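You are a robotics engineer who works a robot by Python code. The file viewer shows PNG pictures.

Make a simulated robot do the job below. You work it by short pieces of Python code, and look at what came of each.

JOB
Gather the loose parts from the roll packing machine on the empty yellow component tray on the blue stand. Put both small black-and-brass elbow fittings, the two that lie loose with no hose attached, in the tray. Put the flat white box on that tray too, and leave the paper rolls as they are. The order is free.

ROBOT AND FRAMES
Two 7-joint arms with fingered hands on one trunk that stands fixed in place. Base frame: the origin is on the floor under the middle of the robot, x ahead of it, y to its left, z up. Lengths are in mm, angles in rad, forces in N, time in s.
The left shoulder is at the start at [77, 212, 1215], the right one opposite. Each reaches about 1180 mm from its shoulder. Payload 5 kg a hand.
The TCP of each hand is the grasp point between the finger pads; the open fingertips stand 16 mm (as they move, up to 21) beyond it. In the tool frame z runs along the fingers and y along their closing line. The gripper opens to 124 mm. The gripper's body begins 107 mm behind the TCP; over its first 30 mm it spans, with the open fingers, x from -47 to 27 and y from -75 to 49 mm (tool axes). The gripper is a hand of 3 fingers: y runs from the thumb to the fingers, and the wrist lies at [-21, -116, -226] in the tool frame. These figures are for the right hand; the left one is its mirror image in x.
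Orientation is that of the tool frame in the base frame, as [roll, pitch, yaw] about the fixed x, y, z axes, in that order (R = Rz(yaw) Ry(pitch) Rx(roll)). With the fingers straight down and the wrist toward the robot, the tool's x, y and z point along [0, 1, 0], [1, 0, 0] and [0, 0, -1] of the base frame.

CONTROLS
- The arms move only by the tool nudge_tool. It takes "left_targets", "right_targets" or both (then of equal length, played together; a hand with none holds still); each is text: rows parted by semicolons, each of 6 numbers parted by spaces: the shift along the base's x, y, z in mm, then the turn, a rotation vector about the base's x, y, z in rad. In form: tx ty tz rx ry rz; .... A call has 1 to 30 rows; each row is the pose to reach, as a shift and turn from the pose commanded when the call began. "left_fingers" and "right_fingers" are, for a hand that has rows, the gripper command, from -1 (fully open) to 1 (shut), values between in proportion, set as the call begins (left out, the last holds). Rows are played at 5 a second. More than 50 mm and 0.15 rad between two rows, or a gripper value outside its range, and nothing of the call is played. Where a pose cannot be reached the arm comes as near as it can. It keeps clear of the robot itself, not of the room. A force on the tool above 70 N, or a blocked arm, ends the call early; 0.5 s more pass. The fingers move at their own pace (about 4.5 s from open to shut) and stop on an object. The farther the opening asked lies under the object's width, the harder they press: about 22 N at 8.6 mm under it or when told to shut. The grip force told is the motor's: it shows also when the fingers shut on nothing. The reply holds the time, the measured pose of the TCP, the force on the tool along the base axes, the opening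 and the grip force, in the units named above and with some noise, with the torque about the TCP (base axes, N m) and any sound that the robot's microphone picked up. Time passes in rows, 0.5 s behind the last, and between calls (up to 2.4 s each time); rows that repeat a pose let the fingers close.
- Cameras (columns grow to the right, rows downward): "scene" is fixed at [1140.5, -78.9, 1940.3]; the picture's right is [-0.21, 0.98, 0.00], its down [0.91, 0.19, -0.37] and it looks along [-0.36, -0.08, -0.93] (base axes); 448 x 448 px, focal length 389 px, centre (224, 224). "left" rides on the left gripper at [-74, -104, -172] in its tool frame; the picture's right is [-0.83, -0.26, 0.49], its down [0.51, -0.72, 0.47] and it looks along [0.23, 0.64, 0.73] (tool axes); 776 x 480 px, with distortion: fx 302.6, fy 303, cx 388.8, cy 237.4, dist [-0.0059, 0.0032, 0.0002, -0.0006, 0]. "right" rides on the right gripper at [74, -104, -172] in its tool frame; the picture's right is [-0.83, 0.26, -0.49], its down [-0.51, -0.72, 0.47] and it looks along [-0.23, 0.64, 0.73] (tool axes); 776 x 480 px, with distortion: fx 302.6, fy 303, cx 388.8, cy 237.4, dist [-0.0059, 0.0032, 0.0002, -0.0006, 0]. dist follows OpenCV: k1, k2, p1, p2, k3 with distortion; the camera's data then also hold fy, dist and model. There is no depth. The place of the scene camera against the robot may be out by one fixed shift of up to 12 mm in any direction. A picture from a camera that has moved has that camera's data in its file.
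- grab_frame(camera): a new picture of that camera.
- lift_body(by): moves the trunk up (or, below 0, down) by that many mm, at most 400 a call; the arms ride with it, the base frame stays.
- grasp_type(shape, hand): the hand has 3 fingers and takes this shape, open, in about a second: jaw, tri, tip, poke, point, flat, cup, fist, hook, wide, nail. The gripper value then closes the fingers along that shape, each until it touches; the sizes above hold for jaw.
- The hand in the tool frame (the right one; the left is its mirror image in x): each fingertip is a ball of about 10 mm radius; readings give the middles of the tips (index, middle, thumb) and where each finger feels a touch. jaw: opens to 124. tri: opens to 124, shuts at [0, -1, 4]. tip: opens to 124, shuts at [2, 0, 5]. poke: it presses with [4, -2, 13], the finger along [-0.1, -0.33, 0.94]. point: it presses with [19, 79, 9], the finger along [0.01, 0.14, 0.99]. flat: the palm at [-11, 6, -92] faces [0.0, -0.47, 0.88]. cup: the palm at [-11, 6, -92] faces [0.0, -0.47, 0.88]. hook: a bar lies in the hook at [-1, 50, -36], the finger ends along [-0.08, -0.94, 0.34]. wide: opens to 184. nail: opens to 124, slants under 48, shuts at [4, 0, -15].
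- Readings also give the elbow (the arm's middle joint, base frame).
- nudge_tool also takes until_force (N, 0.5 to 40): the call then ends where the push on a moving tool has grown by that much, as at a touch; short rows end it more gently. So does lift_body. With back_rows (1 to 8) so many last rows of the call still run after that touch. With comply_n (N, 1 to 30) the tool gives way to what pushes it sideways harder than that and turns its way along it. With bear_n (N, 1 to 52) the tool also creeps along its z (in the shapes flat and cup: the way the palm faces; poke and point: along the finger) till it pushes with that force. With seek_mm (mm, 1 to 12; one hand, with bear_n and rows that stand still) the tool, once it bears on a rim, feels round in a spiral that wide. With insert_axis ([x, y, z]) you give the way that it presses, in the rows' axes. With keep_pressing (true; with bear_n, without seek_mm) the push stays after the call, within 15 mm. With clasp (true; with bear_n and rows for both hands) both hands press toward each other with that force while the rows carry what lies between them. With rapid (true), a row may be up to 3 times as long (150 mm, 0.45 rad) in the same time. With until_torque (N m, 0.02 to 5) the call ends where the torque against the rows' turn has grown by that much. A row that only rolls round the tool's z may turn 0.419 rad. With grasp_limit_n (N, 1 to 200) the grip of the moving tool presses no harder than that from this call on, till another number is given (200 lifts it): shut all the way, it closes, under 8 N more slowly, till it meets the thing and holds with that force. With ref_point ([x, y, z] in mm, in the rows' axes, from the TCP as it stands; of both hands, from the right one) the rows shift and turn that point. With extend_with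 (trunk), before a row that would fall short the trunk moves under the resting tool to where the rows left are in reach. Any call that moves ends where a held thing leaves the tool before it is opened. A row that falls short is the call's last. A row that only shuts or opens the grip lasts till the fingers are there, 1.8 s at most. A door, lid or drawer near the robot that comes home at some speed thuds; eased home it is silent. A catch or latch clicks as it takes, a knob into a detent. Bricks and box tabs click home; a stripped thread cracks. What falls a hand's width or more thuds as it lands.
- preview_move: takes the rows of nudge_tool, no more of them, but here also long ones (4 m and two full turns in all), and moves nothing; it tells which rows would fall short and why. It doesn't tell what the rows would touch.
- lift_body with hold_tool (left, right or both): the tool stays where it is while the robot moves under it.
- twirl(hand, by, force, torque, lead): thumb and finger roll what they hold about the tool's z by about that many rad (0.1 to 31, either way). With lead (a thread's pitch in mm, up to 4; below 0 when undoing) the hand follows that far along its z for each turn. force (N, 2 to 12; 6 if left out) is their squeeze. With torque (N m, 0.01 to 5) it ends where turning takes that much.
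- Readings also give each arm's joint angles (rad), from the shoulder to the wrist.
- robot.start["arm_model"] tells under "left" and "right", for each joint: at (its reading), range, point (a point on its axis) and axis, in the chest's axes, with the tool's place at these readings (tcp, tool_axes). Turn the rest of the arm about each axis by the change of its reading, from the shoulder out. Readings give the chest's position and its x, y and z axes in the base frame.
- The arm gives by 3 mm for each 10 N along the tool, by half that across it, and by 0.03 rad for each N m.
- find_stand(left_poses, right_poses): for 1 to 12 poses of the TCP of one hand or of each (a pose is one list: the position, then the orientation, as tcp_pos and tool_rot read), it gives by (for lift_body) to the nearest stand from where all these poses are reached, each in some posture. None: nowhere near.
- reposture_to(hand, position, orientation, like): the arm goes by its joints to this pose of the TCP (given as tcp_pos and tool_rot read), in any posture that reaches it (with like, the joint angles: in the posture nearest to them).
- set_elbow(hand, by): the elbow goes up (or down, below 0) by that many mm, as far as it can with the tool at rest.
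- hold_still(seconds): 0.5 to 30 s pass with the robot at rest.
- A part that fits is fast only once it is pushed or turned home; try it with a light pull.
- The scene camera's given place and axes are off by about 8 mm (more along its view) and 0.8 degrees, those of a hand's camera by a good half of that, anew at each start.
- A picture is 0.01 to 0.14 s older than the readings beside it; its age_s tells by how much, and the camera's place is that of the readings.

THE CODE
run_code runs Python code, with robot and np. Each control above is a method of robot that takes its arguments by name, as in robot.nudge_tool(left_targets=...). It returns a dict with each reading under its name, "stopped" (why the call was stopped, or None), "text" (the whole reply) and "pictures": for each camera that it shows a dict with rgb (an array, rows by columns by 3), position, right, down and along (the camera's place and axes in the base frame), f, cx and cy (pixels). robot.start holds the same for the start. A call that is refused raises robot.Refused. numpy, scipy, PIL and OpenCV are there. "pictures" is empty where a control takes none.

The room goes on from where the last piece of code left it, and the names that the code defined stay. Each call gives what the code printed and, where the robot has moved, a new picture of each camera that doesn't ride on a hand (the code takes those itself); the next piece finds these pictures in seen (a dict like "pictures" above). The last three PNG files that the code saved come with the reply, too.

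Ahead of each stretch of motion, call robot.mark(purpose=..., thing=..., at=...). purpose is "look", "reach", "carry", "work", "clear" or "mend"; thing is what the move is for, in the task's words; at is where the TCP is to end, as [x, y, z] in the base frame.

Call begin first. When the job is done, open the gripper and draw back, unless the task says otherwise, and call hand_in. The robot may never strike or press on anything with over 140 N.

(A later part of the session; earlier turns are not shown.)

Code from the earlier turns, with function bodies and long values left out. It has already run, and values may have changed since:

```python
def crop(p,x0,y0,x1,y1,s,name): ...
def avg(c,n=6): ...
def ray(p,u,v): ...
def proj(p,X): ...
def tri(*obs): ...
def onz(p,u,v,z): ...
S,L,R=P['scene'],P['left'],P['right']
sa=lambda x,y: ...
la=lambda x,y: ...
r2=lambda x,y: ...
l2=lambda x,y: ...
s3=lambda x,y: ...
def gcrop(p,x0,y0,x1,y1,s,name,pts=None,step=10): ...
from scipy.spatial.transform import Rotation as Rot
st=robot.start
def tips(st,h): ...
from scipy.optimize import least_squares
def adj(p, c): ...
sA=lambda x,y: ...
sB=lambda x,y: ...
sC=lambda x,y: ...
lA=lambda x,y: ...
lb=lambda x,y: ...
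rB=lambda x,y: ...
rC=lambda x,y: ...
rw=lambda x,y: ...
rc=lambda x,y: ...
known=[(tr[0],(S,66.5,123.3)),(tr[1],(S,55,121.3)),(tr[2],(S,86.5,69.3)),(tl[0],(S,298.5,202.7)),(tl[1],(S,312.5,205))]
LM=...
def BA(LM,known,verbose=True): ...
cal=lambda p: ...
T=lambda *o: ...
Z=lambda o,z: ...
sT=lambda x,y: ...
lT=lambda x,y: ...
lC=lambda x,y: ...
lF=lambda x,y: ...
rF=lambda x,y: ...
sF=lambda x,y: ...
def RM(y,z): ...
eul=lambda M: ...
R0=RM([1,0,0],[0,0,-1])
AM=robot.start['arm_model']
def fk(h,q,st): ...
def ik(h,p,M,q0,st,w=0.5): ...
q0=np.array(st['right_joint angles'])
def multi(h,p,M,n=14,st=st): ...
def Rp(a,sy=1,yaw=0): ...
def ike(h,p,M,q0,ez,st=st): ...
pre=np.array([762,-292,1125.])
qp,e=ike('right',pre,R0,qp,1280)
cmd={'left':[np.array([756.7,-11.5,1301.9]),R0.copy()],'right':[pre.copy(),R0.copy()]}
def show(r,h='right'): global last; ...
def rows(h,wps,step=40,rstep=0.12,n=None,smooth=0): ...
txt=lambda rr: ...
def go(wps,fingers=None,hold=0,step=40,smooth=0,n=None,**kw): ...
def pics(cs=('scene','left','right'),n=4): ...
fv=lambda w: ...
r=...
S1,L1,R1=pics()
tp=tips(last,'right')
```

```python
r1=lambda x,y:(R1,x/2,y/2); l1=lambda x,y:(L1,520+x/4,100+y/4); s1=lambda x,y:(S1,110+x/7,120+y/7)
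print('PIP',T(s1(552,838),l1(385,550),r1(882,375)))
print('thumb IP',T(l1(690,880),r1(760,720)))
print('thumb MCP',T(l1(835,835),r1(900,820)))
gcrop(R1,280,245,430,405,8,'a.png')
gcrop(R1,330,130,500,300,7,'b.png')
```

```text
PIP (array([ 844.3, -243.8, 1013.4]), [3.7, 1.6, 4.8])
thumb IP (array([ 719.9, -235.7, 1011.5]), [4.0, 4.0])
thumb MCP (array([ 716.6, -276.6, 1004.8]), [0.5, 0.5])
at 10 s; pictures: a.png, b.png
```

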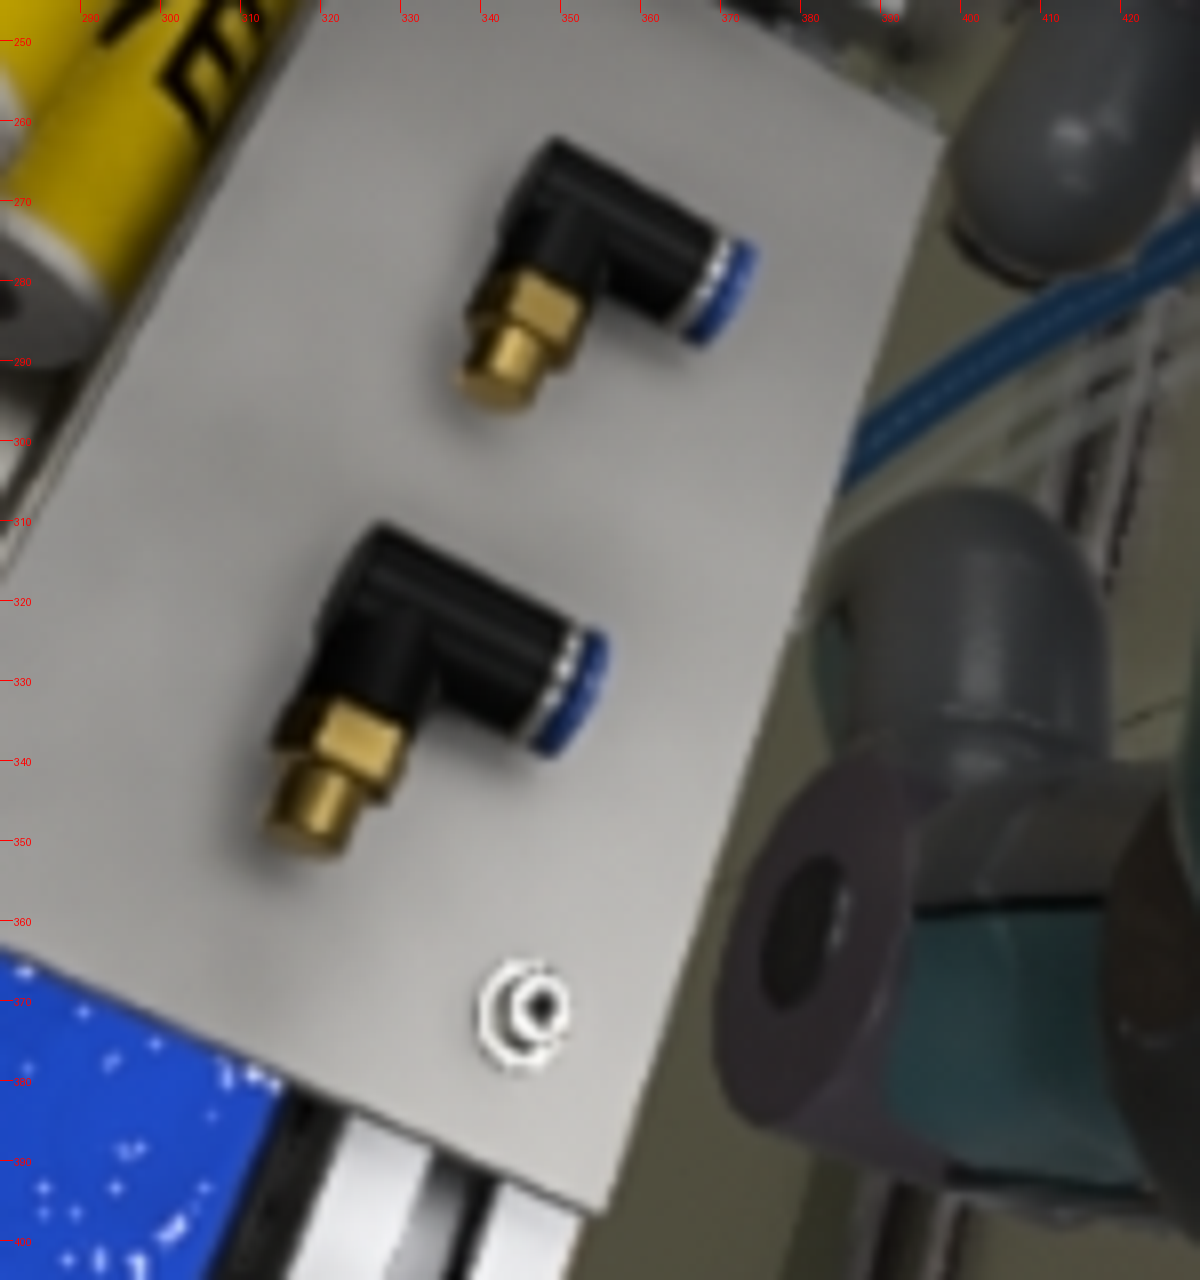

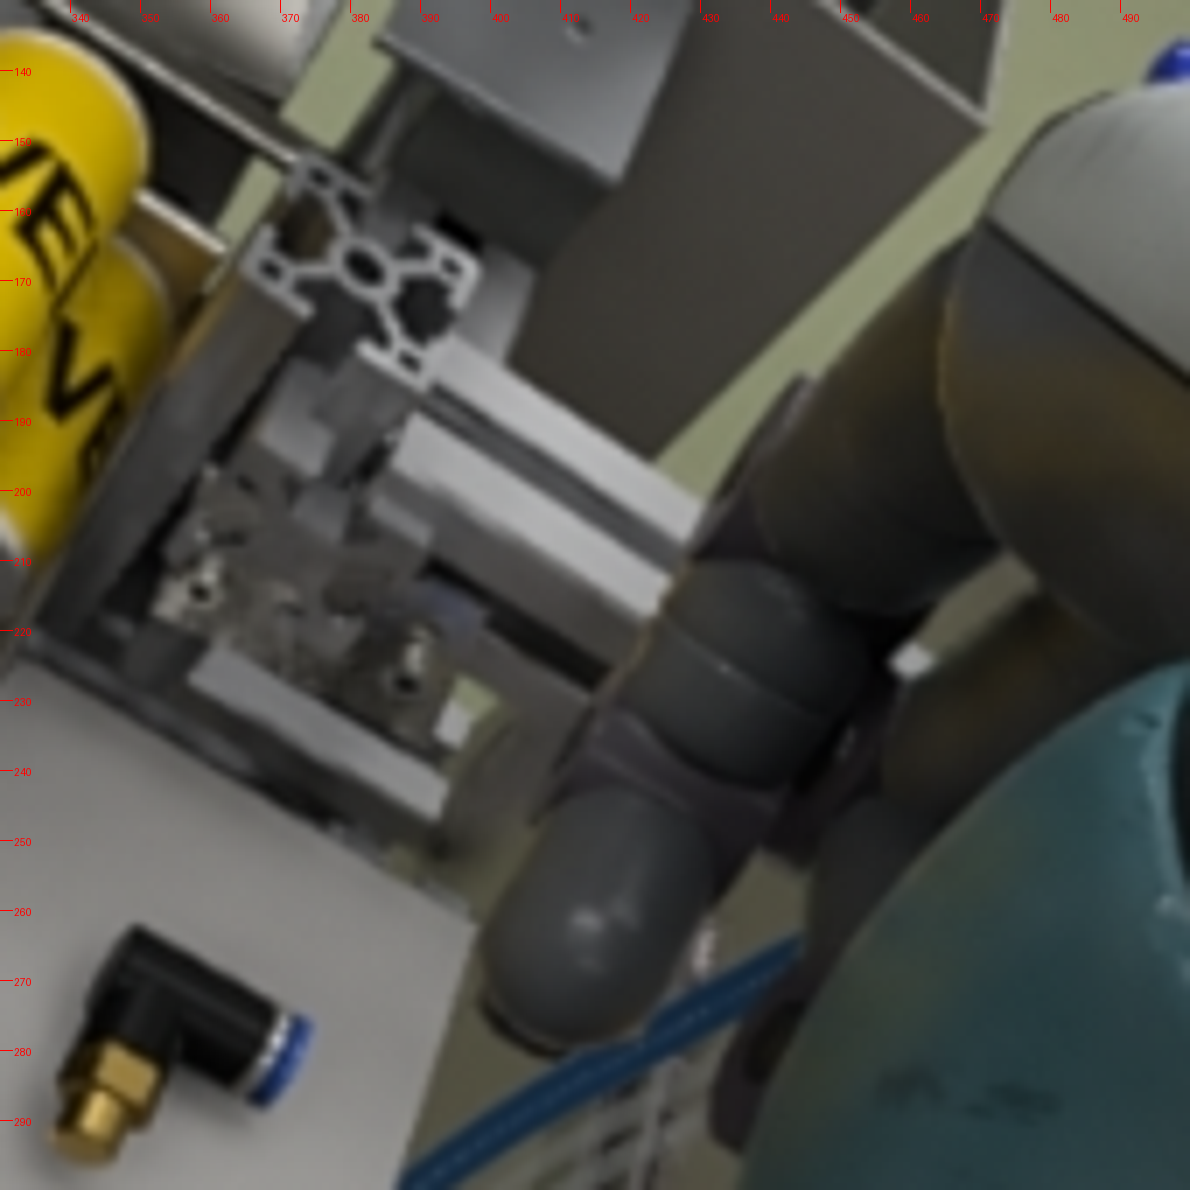

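```python
rG=lambda x,y:(R1,280+x/8,245+y/8); rH=lambda x,y:(R1,330+x/7,130+y/7)
LM['screw'].append(rG(535,1008)); LM['pl2'].append(rG(603,1216)); LM['pl3']=[lF(597,520),rF(977,598),rG(945,133)]
LM['prof'].append(rH(364,267)); LM['dscrew'].append(r1(519,938))
LM['ncol']=[lF(848,950),rF(552,826),sF(440,408),rG(574,693)]
LM['fcol']=[lF(638,725),rF(730,650),sF(342,805),rG(722,294)]
LM['cyl2']=[la(357,760),rB(205,955),r1(348,769)]
LM['roll']=[rF(338,203),r1(621,368)]
known+= [(tp[0],l1(490,682)),(tp[2],l1(602,785))]
C,X=BA(LM,known)
for o in [rG(383,520),rG(600,632),rG(545,757),rG(440,683),rG(305,832),rG(556,137),rG(752,243),rG(700,348),rG(497,385)]: print(Z(o,X['ncol'][2]))
print('PIP',T(s1(552,838),l1(385,550),r1(882,375)))
print('rail',T(lF(882,190),rF(1252,552)),T(lF(310,485),rF(755,265),rH(388,467)))
```

```text
scene [-6.4898e+00  1.2579e+00  3.9688e+00 -2.0000e-04 -9.5000e-03  5.8000e-03]
left [-1.0815e+00  7.2870e-01 -2.8034e+00  3.9000e-03 -1.4700e-02 -1.8000e-03]
right [-6.7300e-01  1.0106e+00  4.8094e+00 -3.1000e-03 -7.9000e-03 -7.0000e-04]
screw [ 748.9 -266.7  872.3] [[0.1, -0.0], [0.1, -0.3], [0.1, -0.1], [-0.2, 0.0]]
wscrew [ 665.7 -273.9  871.7] [[-0.2, -0.2], [-0.1, 0.2], [0.1, -0.1]]
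w1 [ 640.8 -230.9  869.1] [[-0.0, -0.2], [-0.1, 0.0], [0.0, 0.0]]
w2 [ 681.  -280.5  869. ] [[-0.2, 0.3], [0.1, -0.1], [-0.2, 0.0]]
w3 [ 638.5 -315.4  867.6] [[-0.2, 0.1], [-0.1, -0.0]]
w4 [ 598.7 -265.3  867.6] [[-0.0, 0.0], [-0.0, -0.0]]
pl2 [ 734.  -282.   869.5] [[-0.7, -0.7], [0.5, 0.1], [0.3, -0.3], [-0.5, -0.3]]
pl3 [ 882.5 -283.8  866.9] [[-0.8, -0.4], [-0.6, 0.4], [0.3, 0.2]]
nbrass [ 762.9 -235.8  879.7] [[0.0, 0.6], [0.3, 0.3], [0.0, -0.3]]
fbrass [ 817.4 -235.5  881.9] [[-0.0, 0.2], [0.1, -0.2], [-0.2, 0.1]]
dscrew [ 669.6 -237.9  842.8] [[0.2, 0.1], [-0.1, -0.3], [0.1, -0.0], [-0.0, 0.2]]
trFL [ 874.  -449.8  825.1] [[-0.0, 0.4], [0.2, 0.1], [-0.1, -0.2]]
trNL [ 707.1 -448.   828.6] [[-0.2, 0.0], [-0.1, -0.0]]
trNR [ 705.4 -671.2  856.6] [[0.1, 0.0], [0.0, 0.0]]
trFR [ 871.9 -674.   855. ] [[0.1, 0.0], [0.1, 0.0]]
bscrew [ 991.4 -670.1  817.1] [[0.1, 0.0], [0.1, 0.0]]
red [1072.4  -99.8 1022.5] [[-0.2, 0.1], [-0.1, -0.0]]
foot1 [ 992.  -113.7 1045.3] [[0.2, -0.1], [-0.1, -0.2], [-0.0, 0.2]]
foot2 [ 996.6    3.8 1045.9] [[-0.0, 0.3], [0.5, -0.0], [-0.2, -0.1]]
cyl1 [ 639.2 -159.6  908.1] [[0.2, 0.3], [0.2, 0.2], [0.1, -0.2]]
wash [ 589.8 -213.6  893.2] [[0.2, -0.2], [-0.0, -0.0], [0.0, 0.0]]
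prof [ 907.9 -207.4  947.5] [[-0.0, 0.2], [0.1, 0.0], [0.0, -0.1]]
blue [1483.9 -480.6  800. ] [[-0.1, -0.3], [-0.3, 0.2]]
dFL [ 871.7 -504.5  834.8] [[-0.4, -0.4], [-0.2, 0.1], [-0.0, 0.0]]
dNL [ 707.  -504.8  835.1] [[-0.1, 0.0], [-0.1, -0.0]]
dFR [ 870.8 -617.1  848.5] [[-0.1, -0.0], [-0.1, -0.0]]
dNR [ 705.6 -617.   849.6] [[0.0, 0.0], [0.0, 0.0]]
ncol [ 779.2 -256.8  878.9] [[-0.2, 0.1], [0.0, 0.5], [0.5, -0.3], [0.2, -0.1]]
fcol [ 834.3 -257.1  877.9] [[-0.3, 0.2], [0.2, 0.7], [0.4, -0.4], [0.2, -0.2]]
cyl2 [ 693.3 -159.9  907.6] [[-0.1, 0.1], [-0.0, -0.1], [0.1, 0.0]]
roll [ 853.8 -160.7  934.6] [[0.0, -0.2], [-0.0, 0.1]]
[ 786.7 -228.9  878.9]
[ 786.7 -257.   878.9]
[ 771.1 -256.1  878.9]
[ 773.3 -242.   878.9]
[ 753.2 -234.8  878.9]
[ 841.5 -229.1  878.9]
[ 842.2 -258.   878.9]
[ 825.1 -256.4  878.9]
[ 807.7 -234.7  878.9]
PIP (array([ 845.3, -244.5, 1012.1]), [3.1, 0.9, 3.6])
rail (array([ 887.8, -341.7,  938.7]), [0.3, 0.3]) (array([ 887.7, -224.4,  938.2]), [0.9, 0.6, 1.0])
at 10 s; pictures: none, as the robot has not moved
```

```python
r=go([([780,-255,905],None,20),([780,-255,880],None,9),([780,-255,872],None,4)],fingers=fv(22.5))
S2,L2,R2=pics()
tp=tips(last,'right')
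gcrop(cal(L2),560,220,720,380,6,'a.png',tp,20)
gcrop(cal(R2),300,170,520,390,5,'b.png',tp,20)
```

```text
stopped None t 12.2
   right_tcp_pos: [779.8, -255.4, 871.7]
   right_tool_rot: [-3.141, 0.0, 1.571]
   right_ft_force: [0.0, 0.6, 0.0]
   right_ft_torque: [0.0, 0.0, 0.03]
   right_gripper_width: 21.8
   right_finger_force: 0.1
   right_shape: nail
   right_fingertips: [[4.5, 20.6, -13.9], [-14.0, -4.6, -56.6], [3.5, -22.0, -16.1]]
   right_joint angles: [1.958, 0.995, -1.67, 1.876, 0.873, -1.044, 1.103]
   right_elbow: [365.0, -592.8, 1177.9]
   right joints allow a turn about the tool's z of: [2.094, -3.665]
   trunk travel left (down, up): [-409.0, 154.0]
   chest position: [59.6, -0.5, 1224.2]
   chest axes: [[0.8743, 0.0, -0.4854], [0.0, 1.0, 0.0], [0.4854, 0.0, 0.8743]]
at 12 s; pictures: scene, a.png, b.png
```

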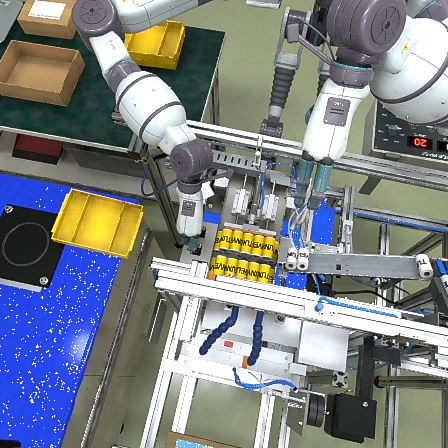

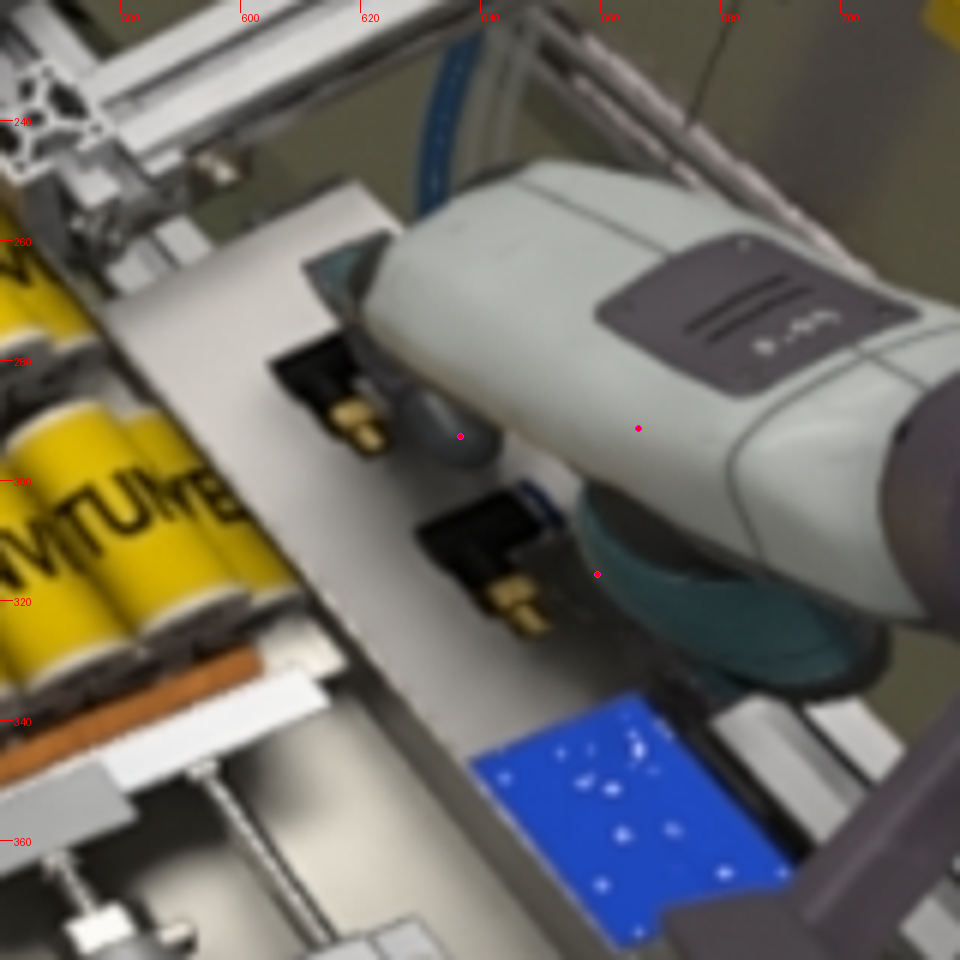

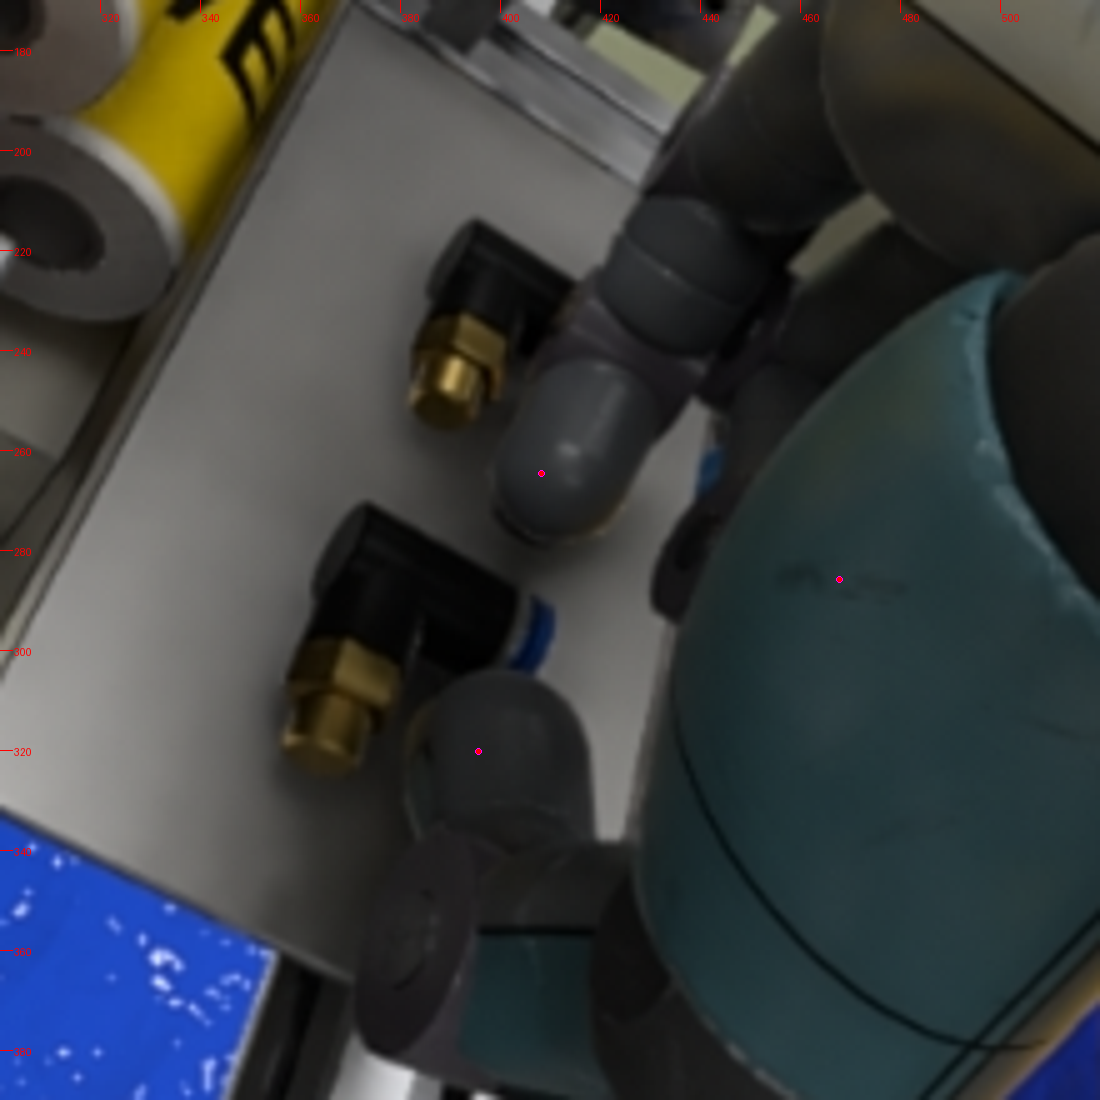

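```python
r=go([([780,-253.5,870],None,4)],hold=4,bear_n=3)
p=cmd['right'][0].copy()
r=go([(p,None)],fingers=1,hold=4,grasp_limit_n=6,bear_n=3)
p=cmd['right'][0].copy()
if 6<r['right_gripper_width']<20:
    robot.mark(purpose='carry',thing='near elbow fitting',at=[815,-650,838])
    r=go([(p+[0,0,32],None,8)])
S2,L2,R2=pics()
tp=tips(last,'right')
gcrop(cal(L2),560,220,720,380,6,'a.png',tp,20)
gcrop(cal(R2),300,170,520,390,5,'b.png',tp,20)
```

```text
stopped None t 13.5
   right_tcp_pos: [779.2, -252.9, 863.9]
   right_tool_rot: [3.141, 0.002, 1.571]
   right_ft_force: [0.7, -0.7, 0.1]
   right_mean force: [0.07, 0.0, 0.06]
   right_ft_torque: [0.01, 0.01, 0.02]
   right_gripper_width: 21.8
   right_finger_force: 0.0
   right_shape: nail
   right_fingertips: [[4.5, 20.6, -13.9], [-14.0, -4.6, -56.6], [3.5, -22.0, -16.1]]
   right_joint angles: [1.946, 0.99, -1.67, 1.873, 0.857, -1.038, 1.112]
   right_elbow: [368.0, -591.7, 1173.5]
   right joints allow a turn about the tool's z of: [2.094, -3.665]
   trunk travel left (down, up): [-409.0, 154.0]
   chest position: [59.6, -0.4, 1224.2]
   chest axes: [[0.8743, 0.0, -0.4854], [0.0, 1.0, 0.0], [0.4854, 0.0, 0.8743]]
stopped None t 16.1
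   right_tcp_pos: [779.3, -254.0, 863.0]
   right_tool_rot: [3.141, 0.0, 1.571]
   right_ft_force: [0.1, -0.1, 2.6]
   right_mean force: [0.0, -0.45, 3.0]
   right_ft_torque: [0.02, 0.02, 0.0]
   right_gripper_width: 10.1
   right_finger_force: 6.1
   right_shape: nail
   right_fingertips: [[5.9, 13.0, -15.0], [-13.1, -3.2, -71.4], [2.5, -17.1, -17.3]]
   right_touch: [[6.2, 6.1, -13.7], -, [4.6, -9.2, -13.8]]
   right_joint angles: [1.941, 0.99, -1.669, 1.873, 0.853, -1.035, 1.114]
   right_elbow: [365.5, -591.8, 1171.4]
   right joints allow a turn about the tool's z of: [2.094, -3.665]
   trunk travel left (down, up): [-409.0, 154.0]
   chest position: [59.2, -0.3, 1224.2]
   chest axes: [[0.8745, 0.0, -0.4851], [0.0, 1.0, 0.0], [0.4851, 0.0, 0.8745]]
stopped None t 17.4
   right_tcp_pos: [779.4, -253.8, 893.3]
   right_tool_rot: [3.141, 0.001, 1.567]
   right_ft_force: [0.0, -0.5, -0.7]
   right_ft_torque: [0.0, -0.03, 0.0]
   right_gripper_width: 9.8
   right_finger_force: 6.3
   right_shape: nail
   right_fingertips: [[6.2, 13.6, -14.4], [-13.1, -3.2, -71.4], [2.5, -17.1, -17.3]]
   right_touch: [[5.6, 6.3, -13.8], -, [3.6, -9.2, -12.9]]
   right_joint angles: [1.97, 0.998, -1.641, 1.887, 0.899, -1.075, 1.084]
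   right_elbow: [361.3, -595.0, 1181.2]
   right joints allow a turn about the tool's z of: [2.094, -3.665]
   trunk travel left (down, up): [-409.0, 154.0]
   chest position: [59.6, -0.3, 1224.2]
   chest axes: [[0.8743, 0.0, -0.4853], [0.0, 1.0, -0.0001], [0.4853, 0.0001, 0.8743]]
at 17 s; pictures: scene, a.png, b.png
```

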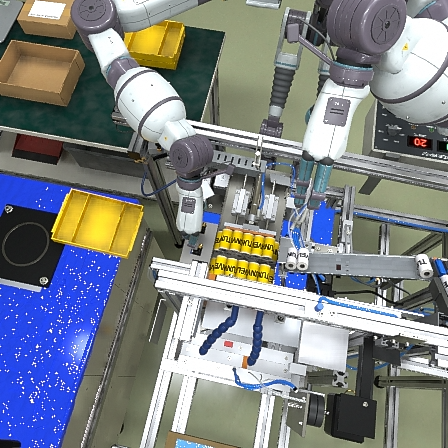

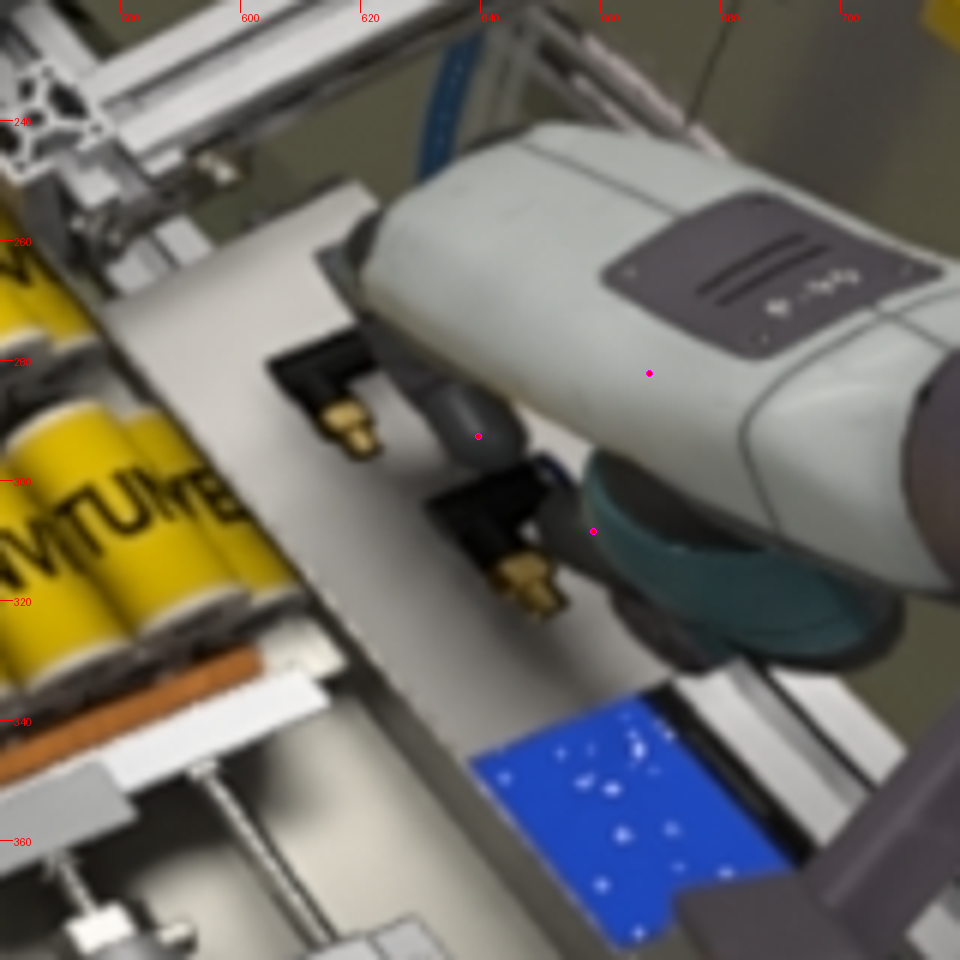

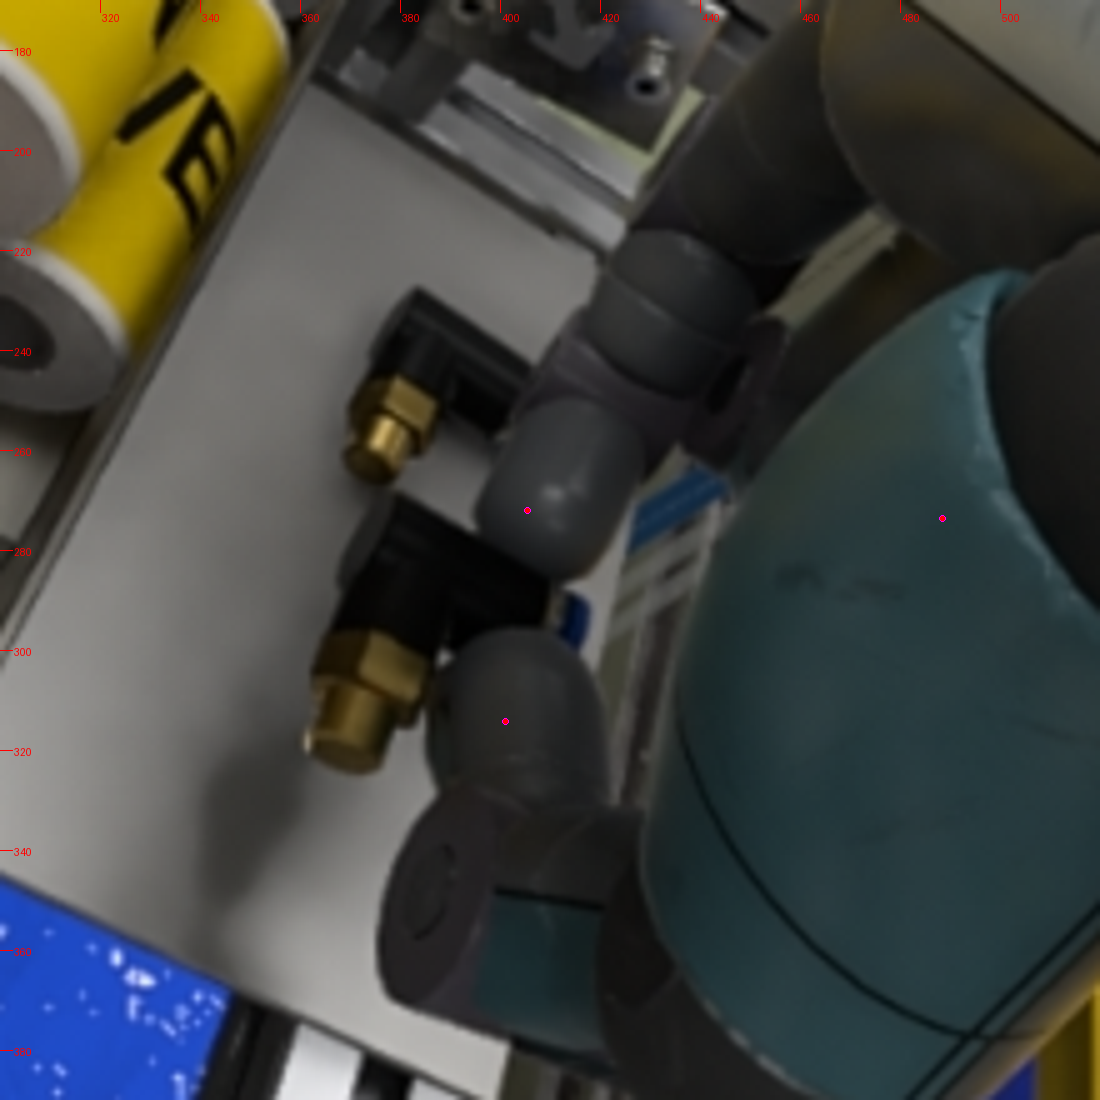

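```python
for z in [960,985,1010,1040]:
    print(z,Z(sA(558,428),z),Z(sA(575,380),z),Z(sA(800,475),z),'|',Z(rc(0,920),z),Z(rc(600,1190),z),Z(rc(0,890),z))
def sim(wps,q=None,step=40):
    q=np.array(last['right_joint angles']) if q is None else q
    rr,_=rows('right',wps,step);p0,M0=cmd['right'];out=[]
    for x in rr:
        q,e=ik('right',p0+x[:3],Rot.from_rotvec(x[3:]).as_matrix()@M0,q,last)
        out.append((q,e,fk('right',q,last)))
    return out
def segd(a,b,p):
    t=np.clip((p-a)@(b-a)/((b-a)@(b-a)),0,1);return np.linalg.norm(a+t*(b-a)-p)
obs=[np.array(o) for o in [(610,-487,984),(540,-440,1015),(530,-540,985),(500,-540,985),(590,-390,1010)]]
for tgt in [[820,-489,808],[775,-489,808],[815,-657,830],[775,-657,830]]:
    o=sim([([785,-300,915],),([tgt[0],tgt[1],890],),(tgt,)]);q,e,(p,M,pts)=o[-1]
    print(tgt,q.round(2),round(e,1),pts[3].round(),pts[4].round(),pts[5].round(),[round(segd(pts[4],pts[5],b)) for b in obs])
gcrop(S,100,90,200,175,12,'a.png')
```

```text
960 [ 486.1 -582.   960. ] [ 449.9 -582.7  960. ] [ 490.4 -428.1  960. ] | [ 511.4 -296.2  960. ] [ 500.4 -414.9  960. ] [ 515.3 -292.4  960. ]
985 [ 502.9 -569.2  985. ] [ 467.6 -569.9  985. ] [ 507.1 -419.3  985. ] | [ 513.7 -304.2  985. ] [ 503.3 -416.7  985. ] [ 517.3 -300.6  985. ]
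1010 [ 519.7 -556.5 1010. ] [ 485.3 -557.2 1010. ] [ 523.7 -410.5 1010. ] | [ 515.9 -312.2 1010. ] [ 506.1 -418.5 1010. ] [ 519.4 -308.8 1010. ]
1040 [ 539.9 -541.3 1040. ] [ 506.5 -541.9 1040. ] [ 543.7 -400.  1040. ] | [ 518.6 -321.8 1040. ] [ 509.5 -420.6 1040. ] [ 521.8 -318.6 1040. ]
[820, -489, 808] [ 1.87  1.15 -1.67  1.52  1.14 -0.7   0.59] 0.0 [ 299. -634. 1164.] [ 438. -617. 1121.] [ 704. -510. 1034.] [90, 138, 104, 115, 159]
[775, -489, 808] [ 1.87  1.24 -1.69  1.65  1.08 -0.7   0.66] 0.0 [ 263. -652. 1171.] [ 399. -629. 1125.] [ 659. -510. 1034.] [71, 121, 90, 102, 141]
[815, -657, 830] [ 1.86  1.22 -1.61  1.23  1.57 -0.66  0.02] 0.0 [ 272. -648. 1169.] [ 409. -682. 1133.] [ 699. -678. 1056.] [213, 253, 179, 185, 298]
[775, -657, 830] [ 1.87  1.3  -1.65  1.35  1.53 -0.64  0.08] 0.0 [ 234. -664. 1179.] [ 371. -693. 1139.] [ 659. -678. 1056.] [209, 254, 177, 183, 297]
at 17 s; pictures: a.png
```

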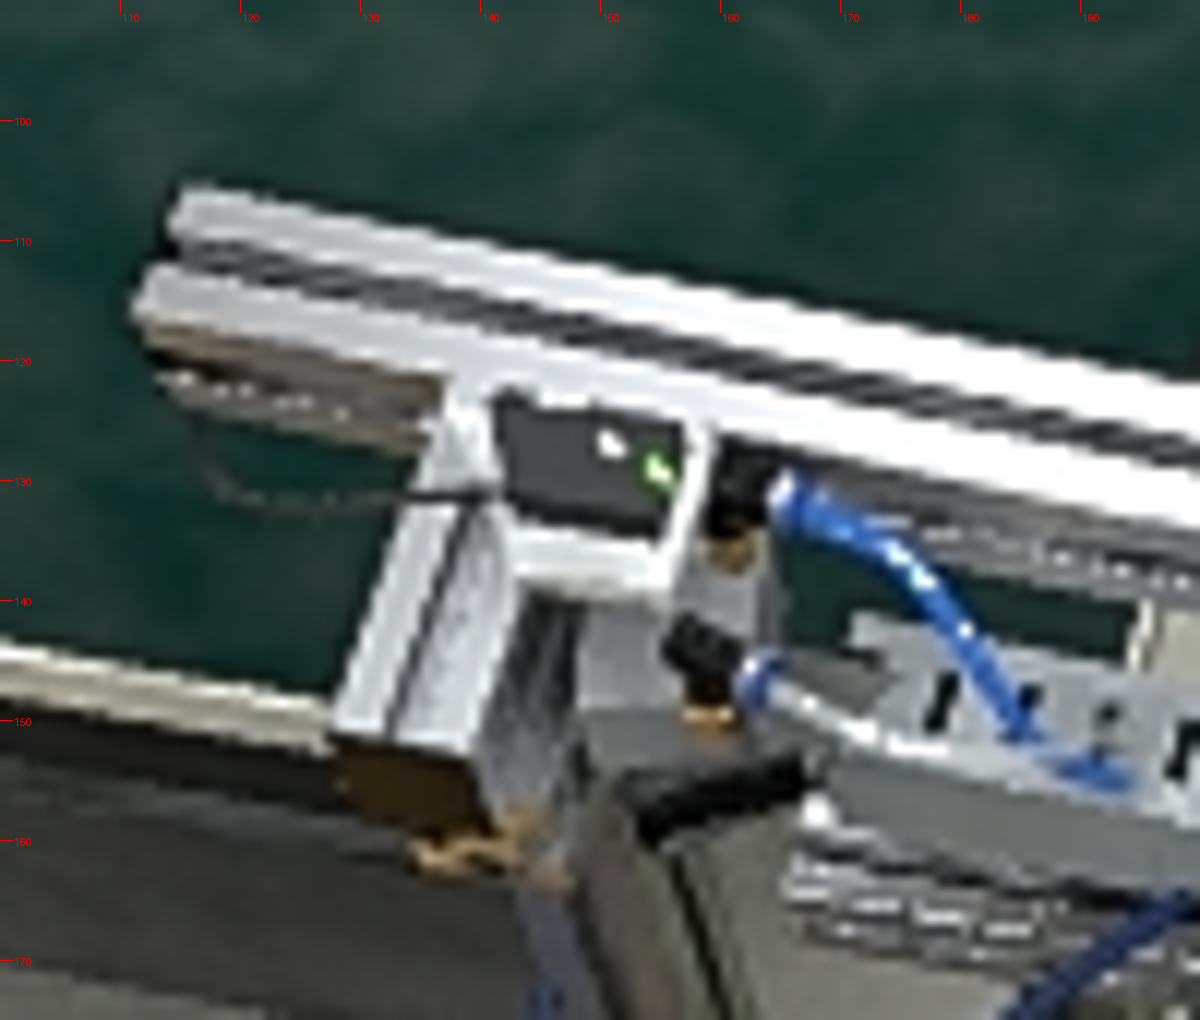

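```python
Rt=Rot.from_euler('x',-7,degrees=True).as_matrix()
robot.mark(purpose='carry',thing='near elbow fitting',at=[811,-655,828])
r=go([([781,-275,935],None,20),([795,-440,950],None,35),([808,-600,935],Rt@R0,35),([811,-648,895],None,22),([811,-651,868],None,12)],smooth=2)
S3,L3,R3=pics()
tp=tips(last,'right')
trp=[X[k] for k in ['trFL','trNL','trNR','trFR','dFL','dNL','dFR','dNR']]
gcrop(cal(S3),30,130,170,270,8,'a.png',tp+trp,20)
gcrop(cal(R3),0,0,776,480,2,'b.png',tp+trp,20)
```

```text
stopped None t 21.3
   right_tcp_pos: [810.8, -650.7, 866.4]
   right_tool_rot: [3.139, 0.121, 1.569]
   right_ft_force: [-0.5, 0.8, -0.9]
   right_ft_torque: [0.03, -0.03, 0.04]
   right_gripper_width: 9.7
   right_finger_force: 6.4
   right_shape: nail
   right_fingertips: [[5.9, 13.4, -15.7], [-13.1, -3.2, -71.4], [2.5, -17.1, -17.3]]
   right_touch: [[6.0, 6.3, -12.4], -, [4.6, -9.2, -13.9]]
   right_joint angles: [1.937, 1.246, -1.649, 1.347, 1.335, -0.728, 0.19]
   right_elbow: [261.8, -656.0, 1186.4]
   right joints allow a turn about the tool's z of: [2.793, -1.396]
   trunk travel left (down, up): [-409.0, 154.0]
   chest position: [59.7, -0.6, 1224.6]
   chest axes: [[0.8745, 0.0001, -0.485], [0.0, 1.0, 0.0001], [0.485, -0.0001, 0.8745]]
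at 21 s; pictures: scene, a.png, b.png
```

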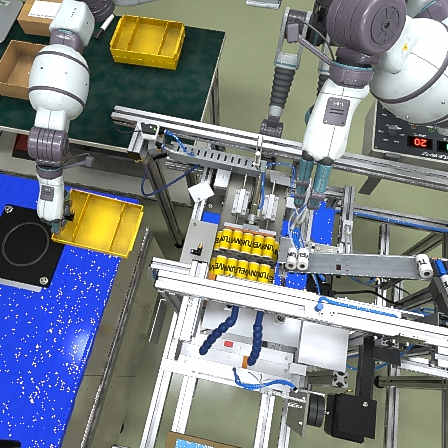

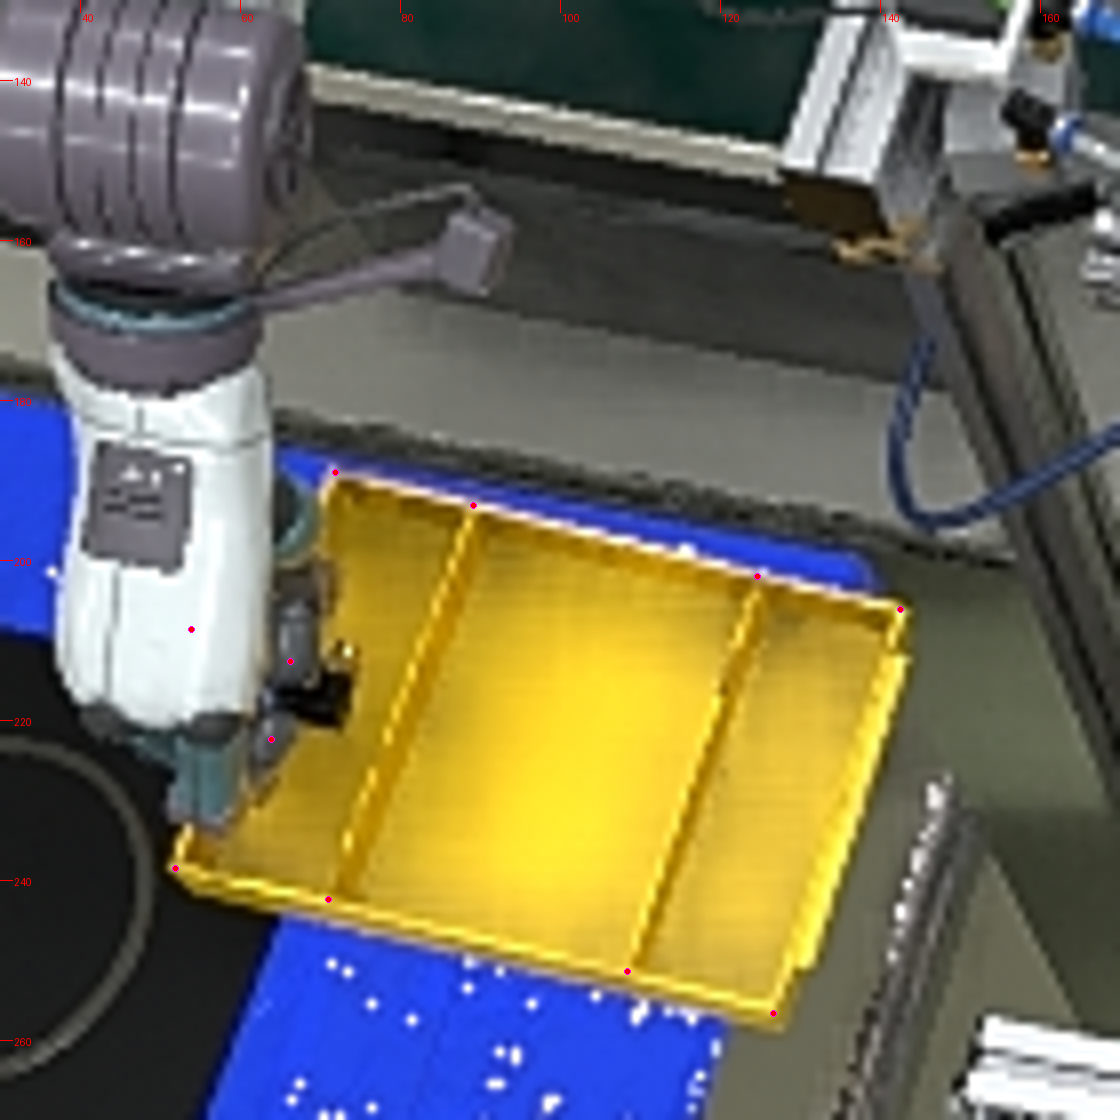

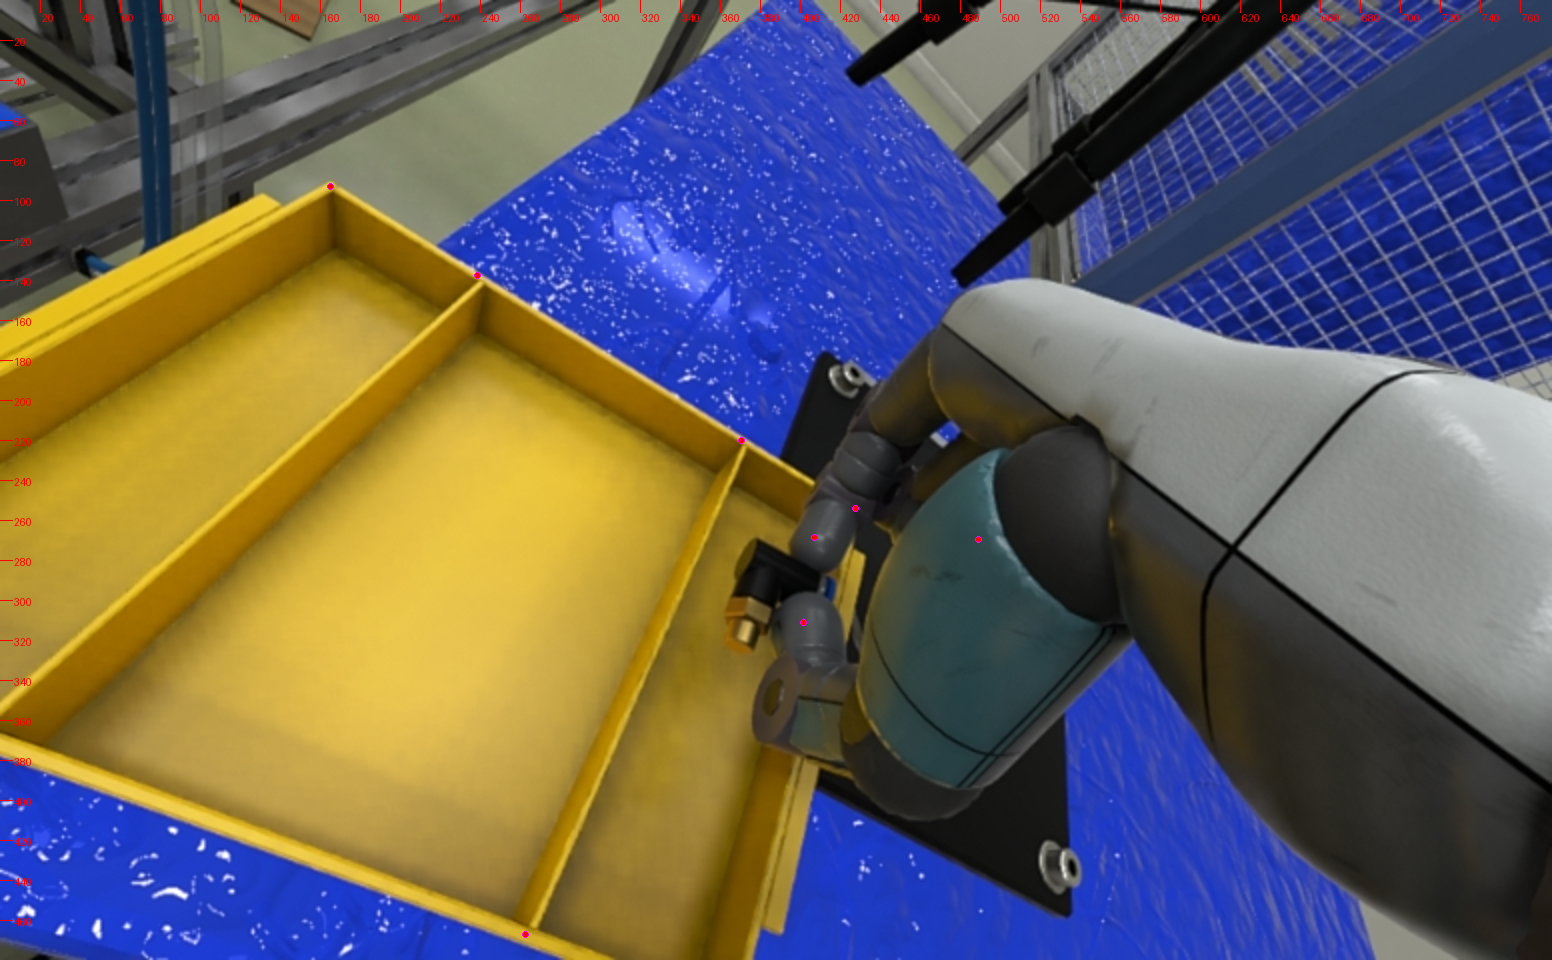

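```python
r3=lambda x,y:(R3,x/2,y/2)
LM['trFL'].append(r3(331,187));LM['dFL'].append(r3(484,278));LM['dFR'].append(r3(745,443));LM['dNR'].append(r3(524,935));LM['bscrew'].append(r3(851,375))
LM['bs2']=[sA(42,895),r3(1066,867)]
known+=[(tp[0],(S3,30+273/8,130+741/8)),(tp[2],(S3,30+292/8,130+661/8))]
C,X=BA(LM,known,False)
for k in ['trFL','trNL','trNR','trFR','dFL','dNL','dFR','dNR','bscrew','bs2','ncol','pl2']: print(k,X[k].round(1))
A=np.array([X[k] for k in ['trFL','trNL','trNR','trFR','dFL','dNL','dFR','dNR']]);tc=A.mean(0);tn=np.linalg.svd(A-tc)[2][2];tn*=np.sign(tn[2]);print(tc,tn,((A-tc)@tn).round(1))
def onpl(o,c,n):
    a,d=ray(cal(o[0]),o[1],o[2]);return (a+d*((c-a)@n)/(d@n)).round(1)
print('rim inner mid', [onpl(r3(*u),tc,tn).tolist() for u in [(487,284),(738,443),(517,921),(4,729)]])
for dep in [18,21,24,27]:
    print(dep,[ (onpl(r3(*u),tc-tn*dep,tn)+tn*dep).round(1).tolist() for u in [(335,248),(481,333),(47,745)]])
print(onpl(r3(331,191),tc,tn))
```

```text
trFL [ 874.  -450.8  824.7]
trNL [ 707.4 -449.1  828.3]
trNR [ 705.5 -671.8  857.7]
trFR [ 871.9 -674.8  855.9]
dFL [ 872.8 -506.7  833.8]
dNL [ 707.2 -505.8  835.2]
dFR [ 870.7 -619.2  848. ]
dNR [ 705.6 -617.   850.3]
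bscrew [ 991.2 -672.2  820.2]
bs2 [ 795.9 -866.9  820.7]
ncol [ 779.6 -257.6  877.9]
pl2 [ 734.4 -282.9  868.4]
[ 789.36868463 -561.89578732  841.73687074] [0.01506836 0.13343395 0.99094315] [-0.8  0.5 -0.1  0.2  0.8 -0.3 -0.2 -0.1]
rim inner mid [[871.9, -508.8, 833.3], [868.5, -616.7, 847.9], [707.4, -614.2, 850.0], [708.4, -510.2, 836.0]]
18 [[865.2, -457.5, 826.5], [865.3, -512.9, 833.9], [708.5, -510.9, 836.1]]
21 [[867.6, -455.6, 826.2], [867.7, -511.8, 833.8], [708.5, -509.8, 835.9]]
24 [[870.1, -453.7, 826.0], [870.2, -510.7, 833.6], [708.6, -508.7, 835.8]]
27 [[872.5, -451.7, 825.7], [872.6, -509.6, 833.5], [708.6, -507.6, 835.7]]
[ 871.5 -452.5  825.8]
at 21 s; pictures: none, as the robot has not moved
```

```python
r=go([([810,-653.5,836],None,5),([810,-655.5,821],None,2)],until_force=2)
R4,=pics(['right'])
gcrop(cal(R4),280,150,600,450,4,'b.png',tips(last,'right'),20)
```

```text
stopped stopped in row 14 (right hand): the force on the tool changed by as much as was asked; the commanded pose now lies on the row's line, as far along as the tool got t 24.7
   right_tcp_pos: [809.9, -655.4, 823.2]
   right_tool_rot: [3.138, 0.122, 1.571]
   right_ft_force: [0.3, 0.9, 2.0]
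   right_ft_torque: [-0.03, -0.03, -0.01]
   right_gripper_width: 8.8
   right_finger_force: 5.9
   right_shape: nail
   right_fingertips: [[5.9, 13.4, -15.7], [-13.1, -3.2, -71.4], [3.2, -16.1, -17.6]]
   right_touch: [[5.6, 6.2, -13.1], [-22.2, 28.8, -27.9], [2.6, -9.4, -13.0]]
   right_joint angles: [1.868, 1.223, -1.648, 1.309, 1.325, -0.656, 0.195]
   right_elbow: [268.8, -649.1, 1173.6]
   right joints allow a turn about the tool's z of: [2.618, -1.396]
   trunk travel left (down, up): [-410.0, 153.0]
   chest position: [59.4, -0.2, 1224.6]
   chest axes: [[0.8746, -0.0001, -0.4849], [0.0, 1.0, -0.0001], [0.4849, 0.0001, 0.8746]]
   stopped in row 14 (right hand): the force on the tool changed by as much as was asked; the commanded pose now lies on the row's line, as far along as the tool got
at 25 s; pictures: scene, b.png
```

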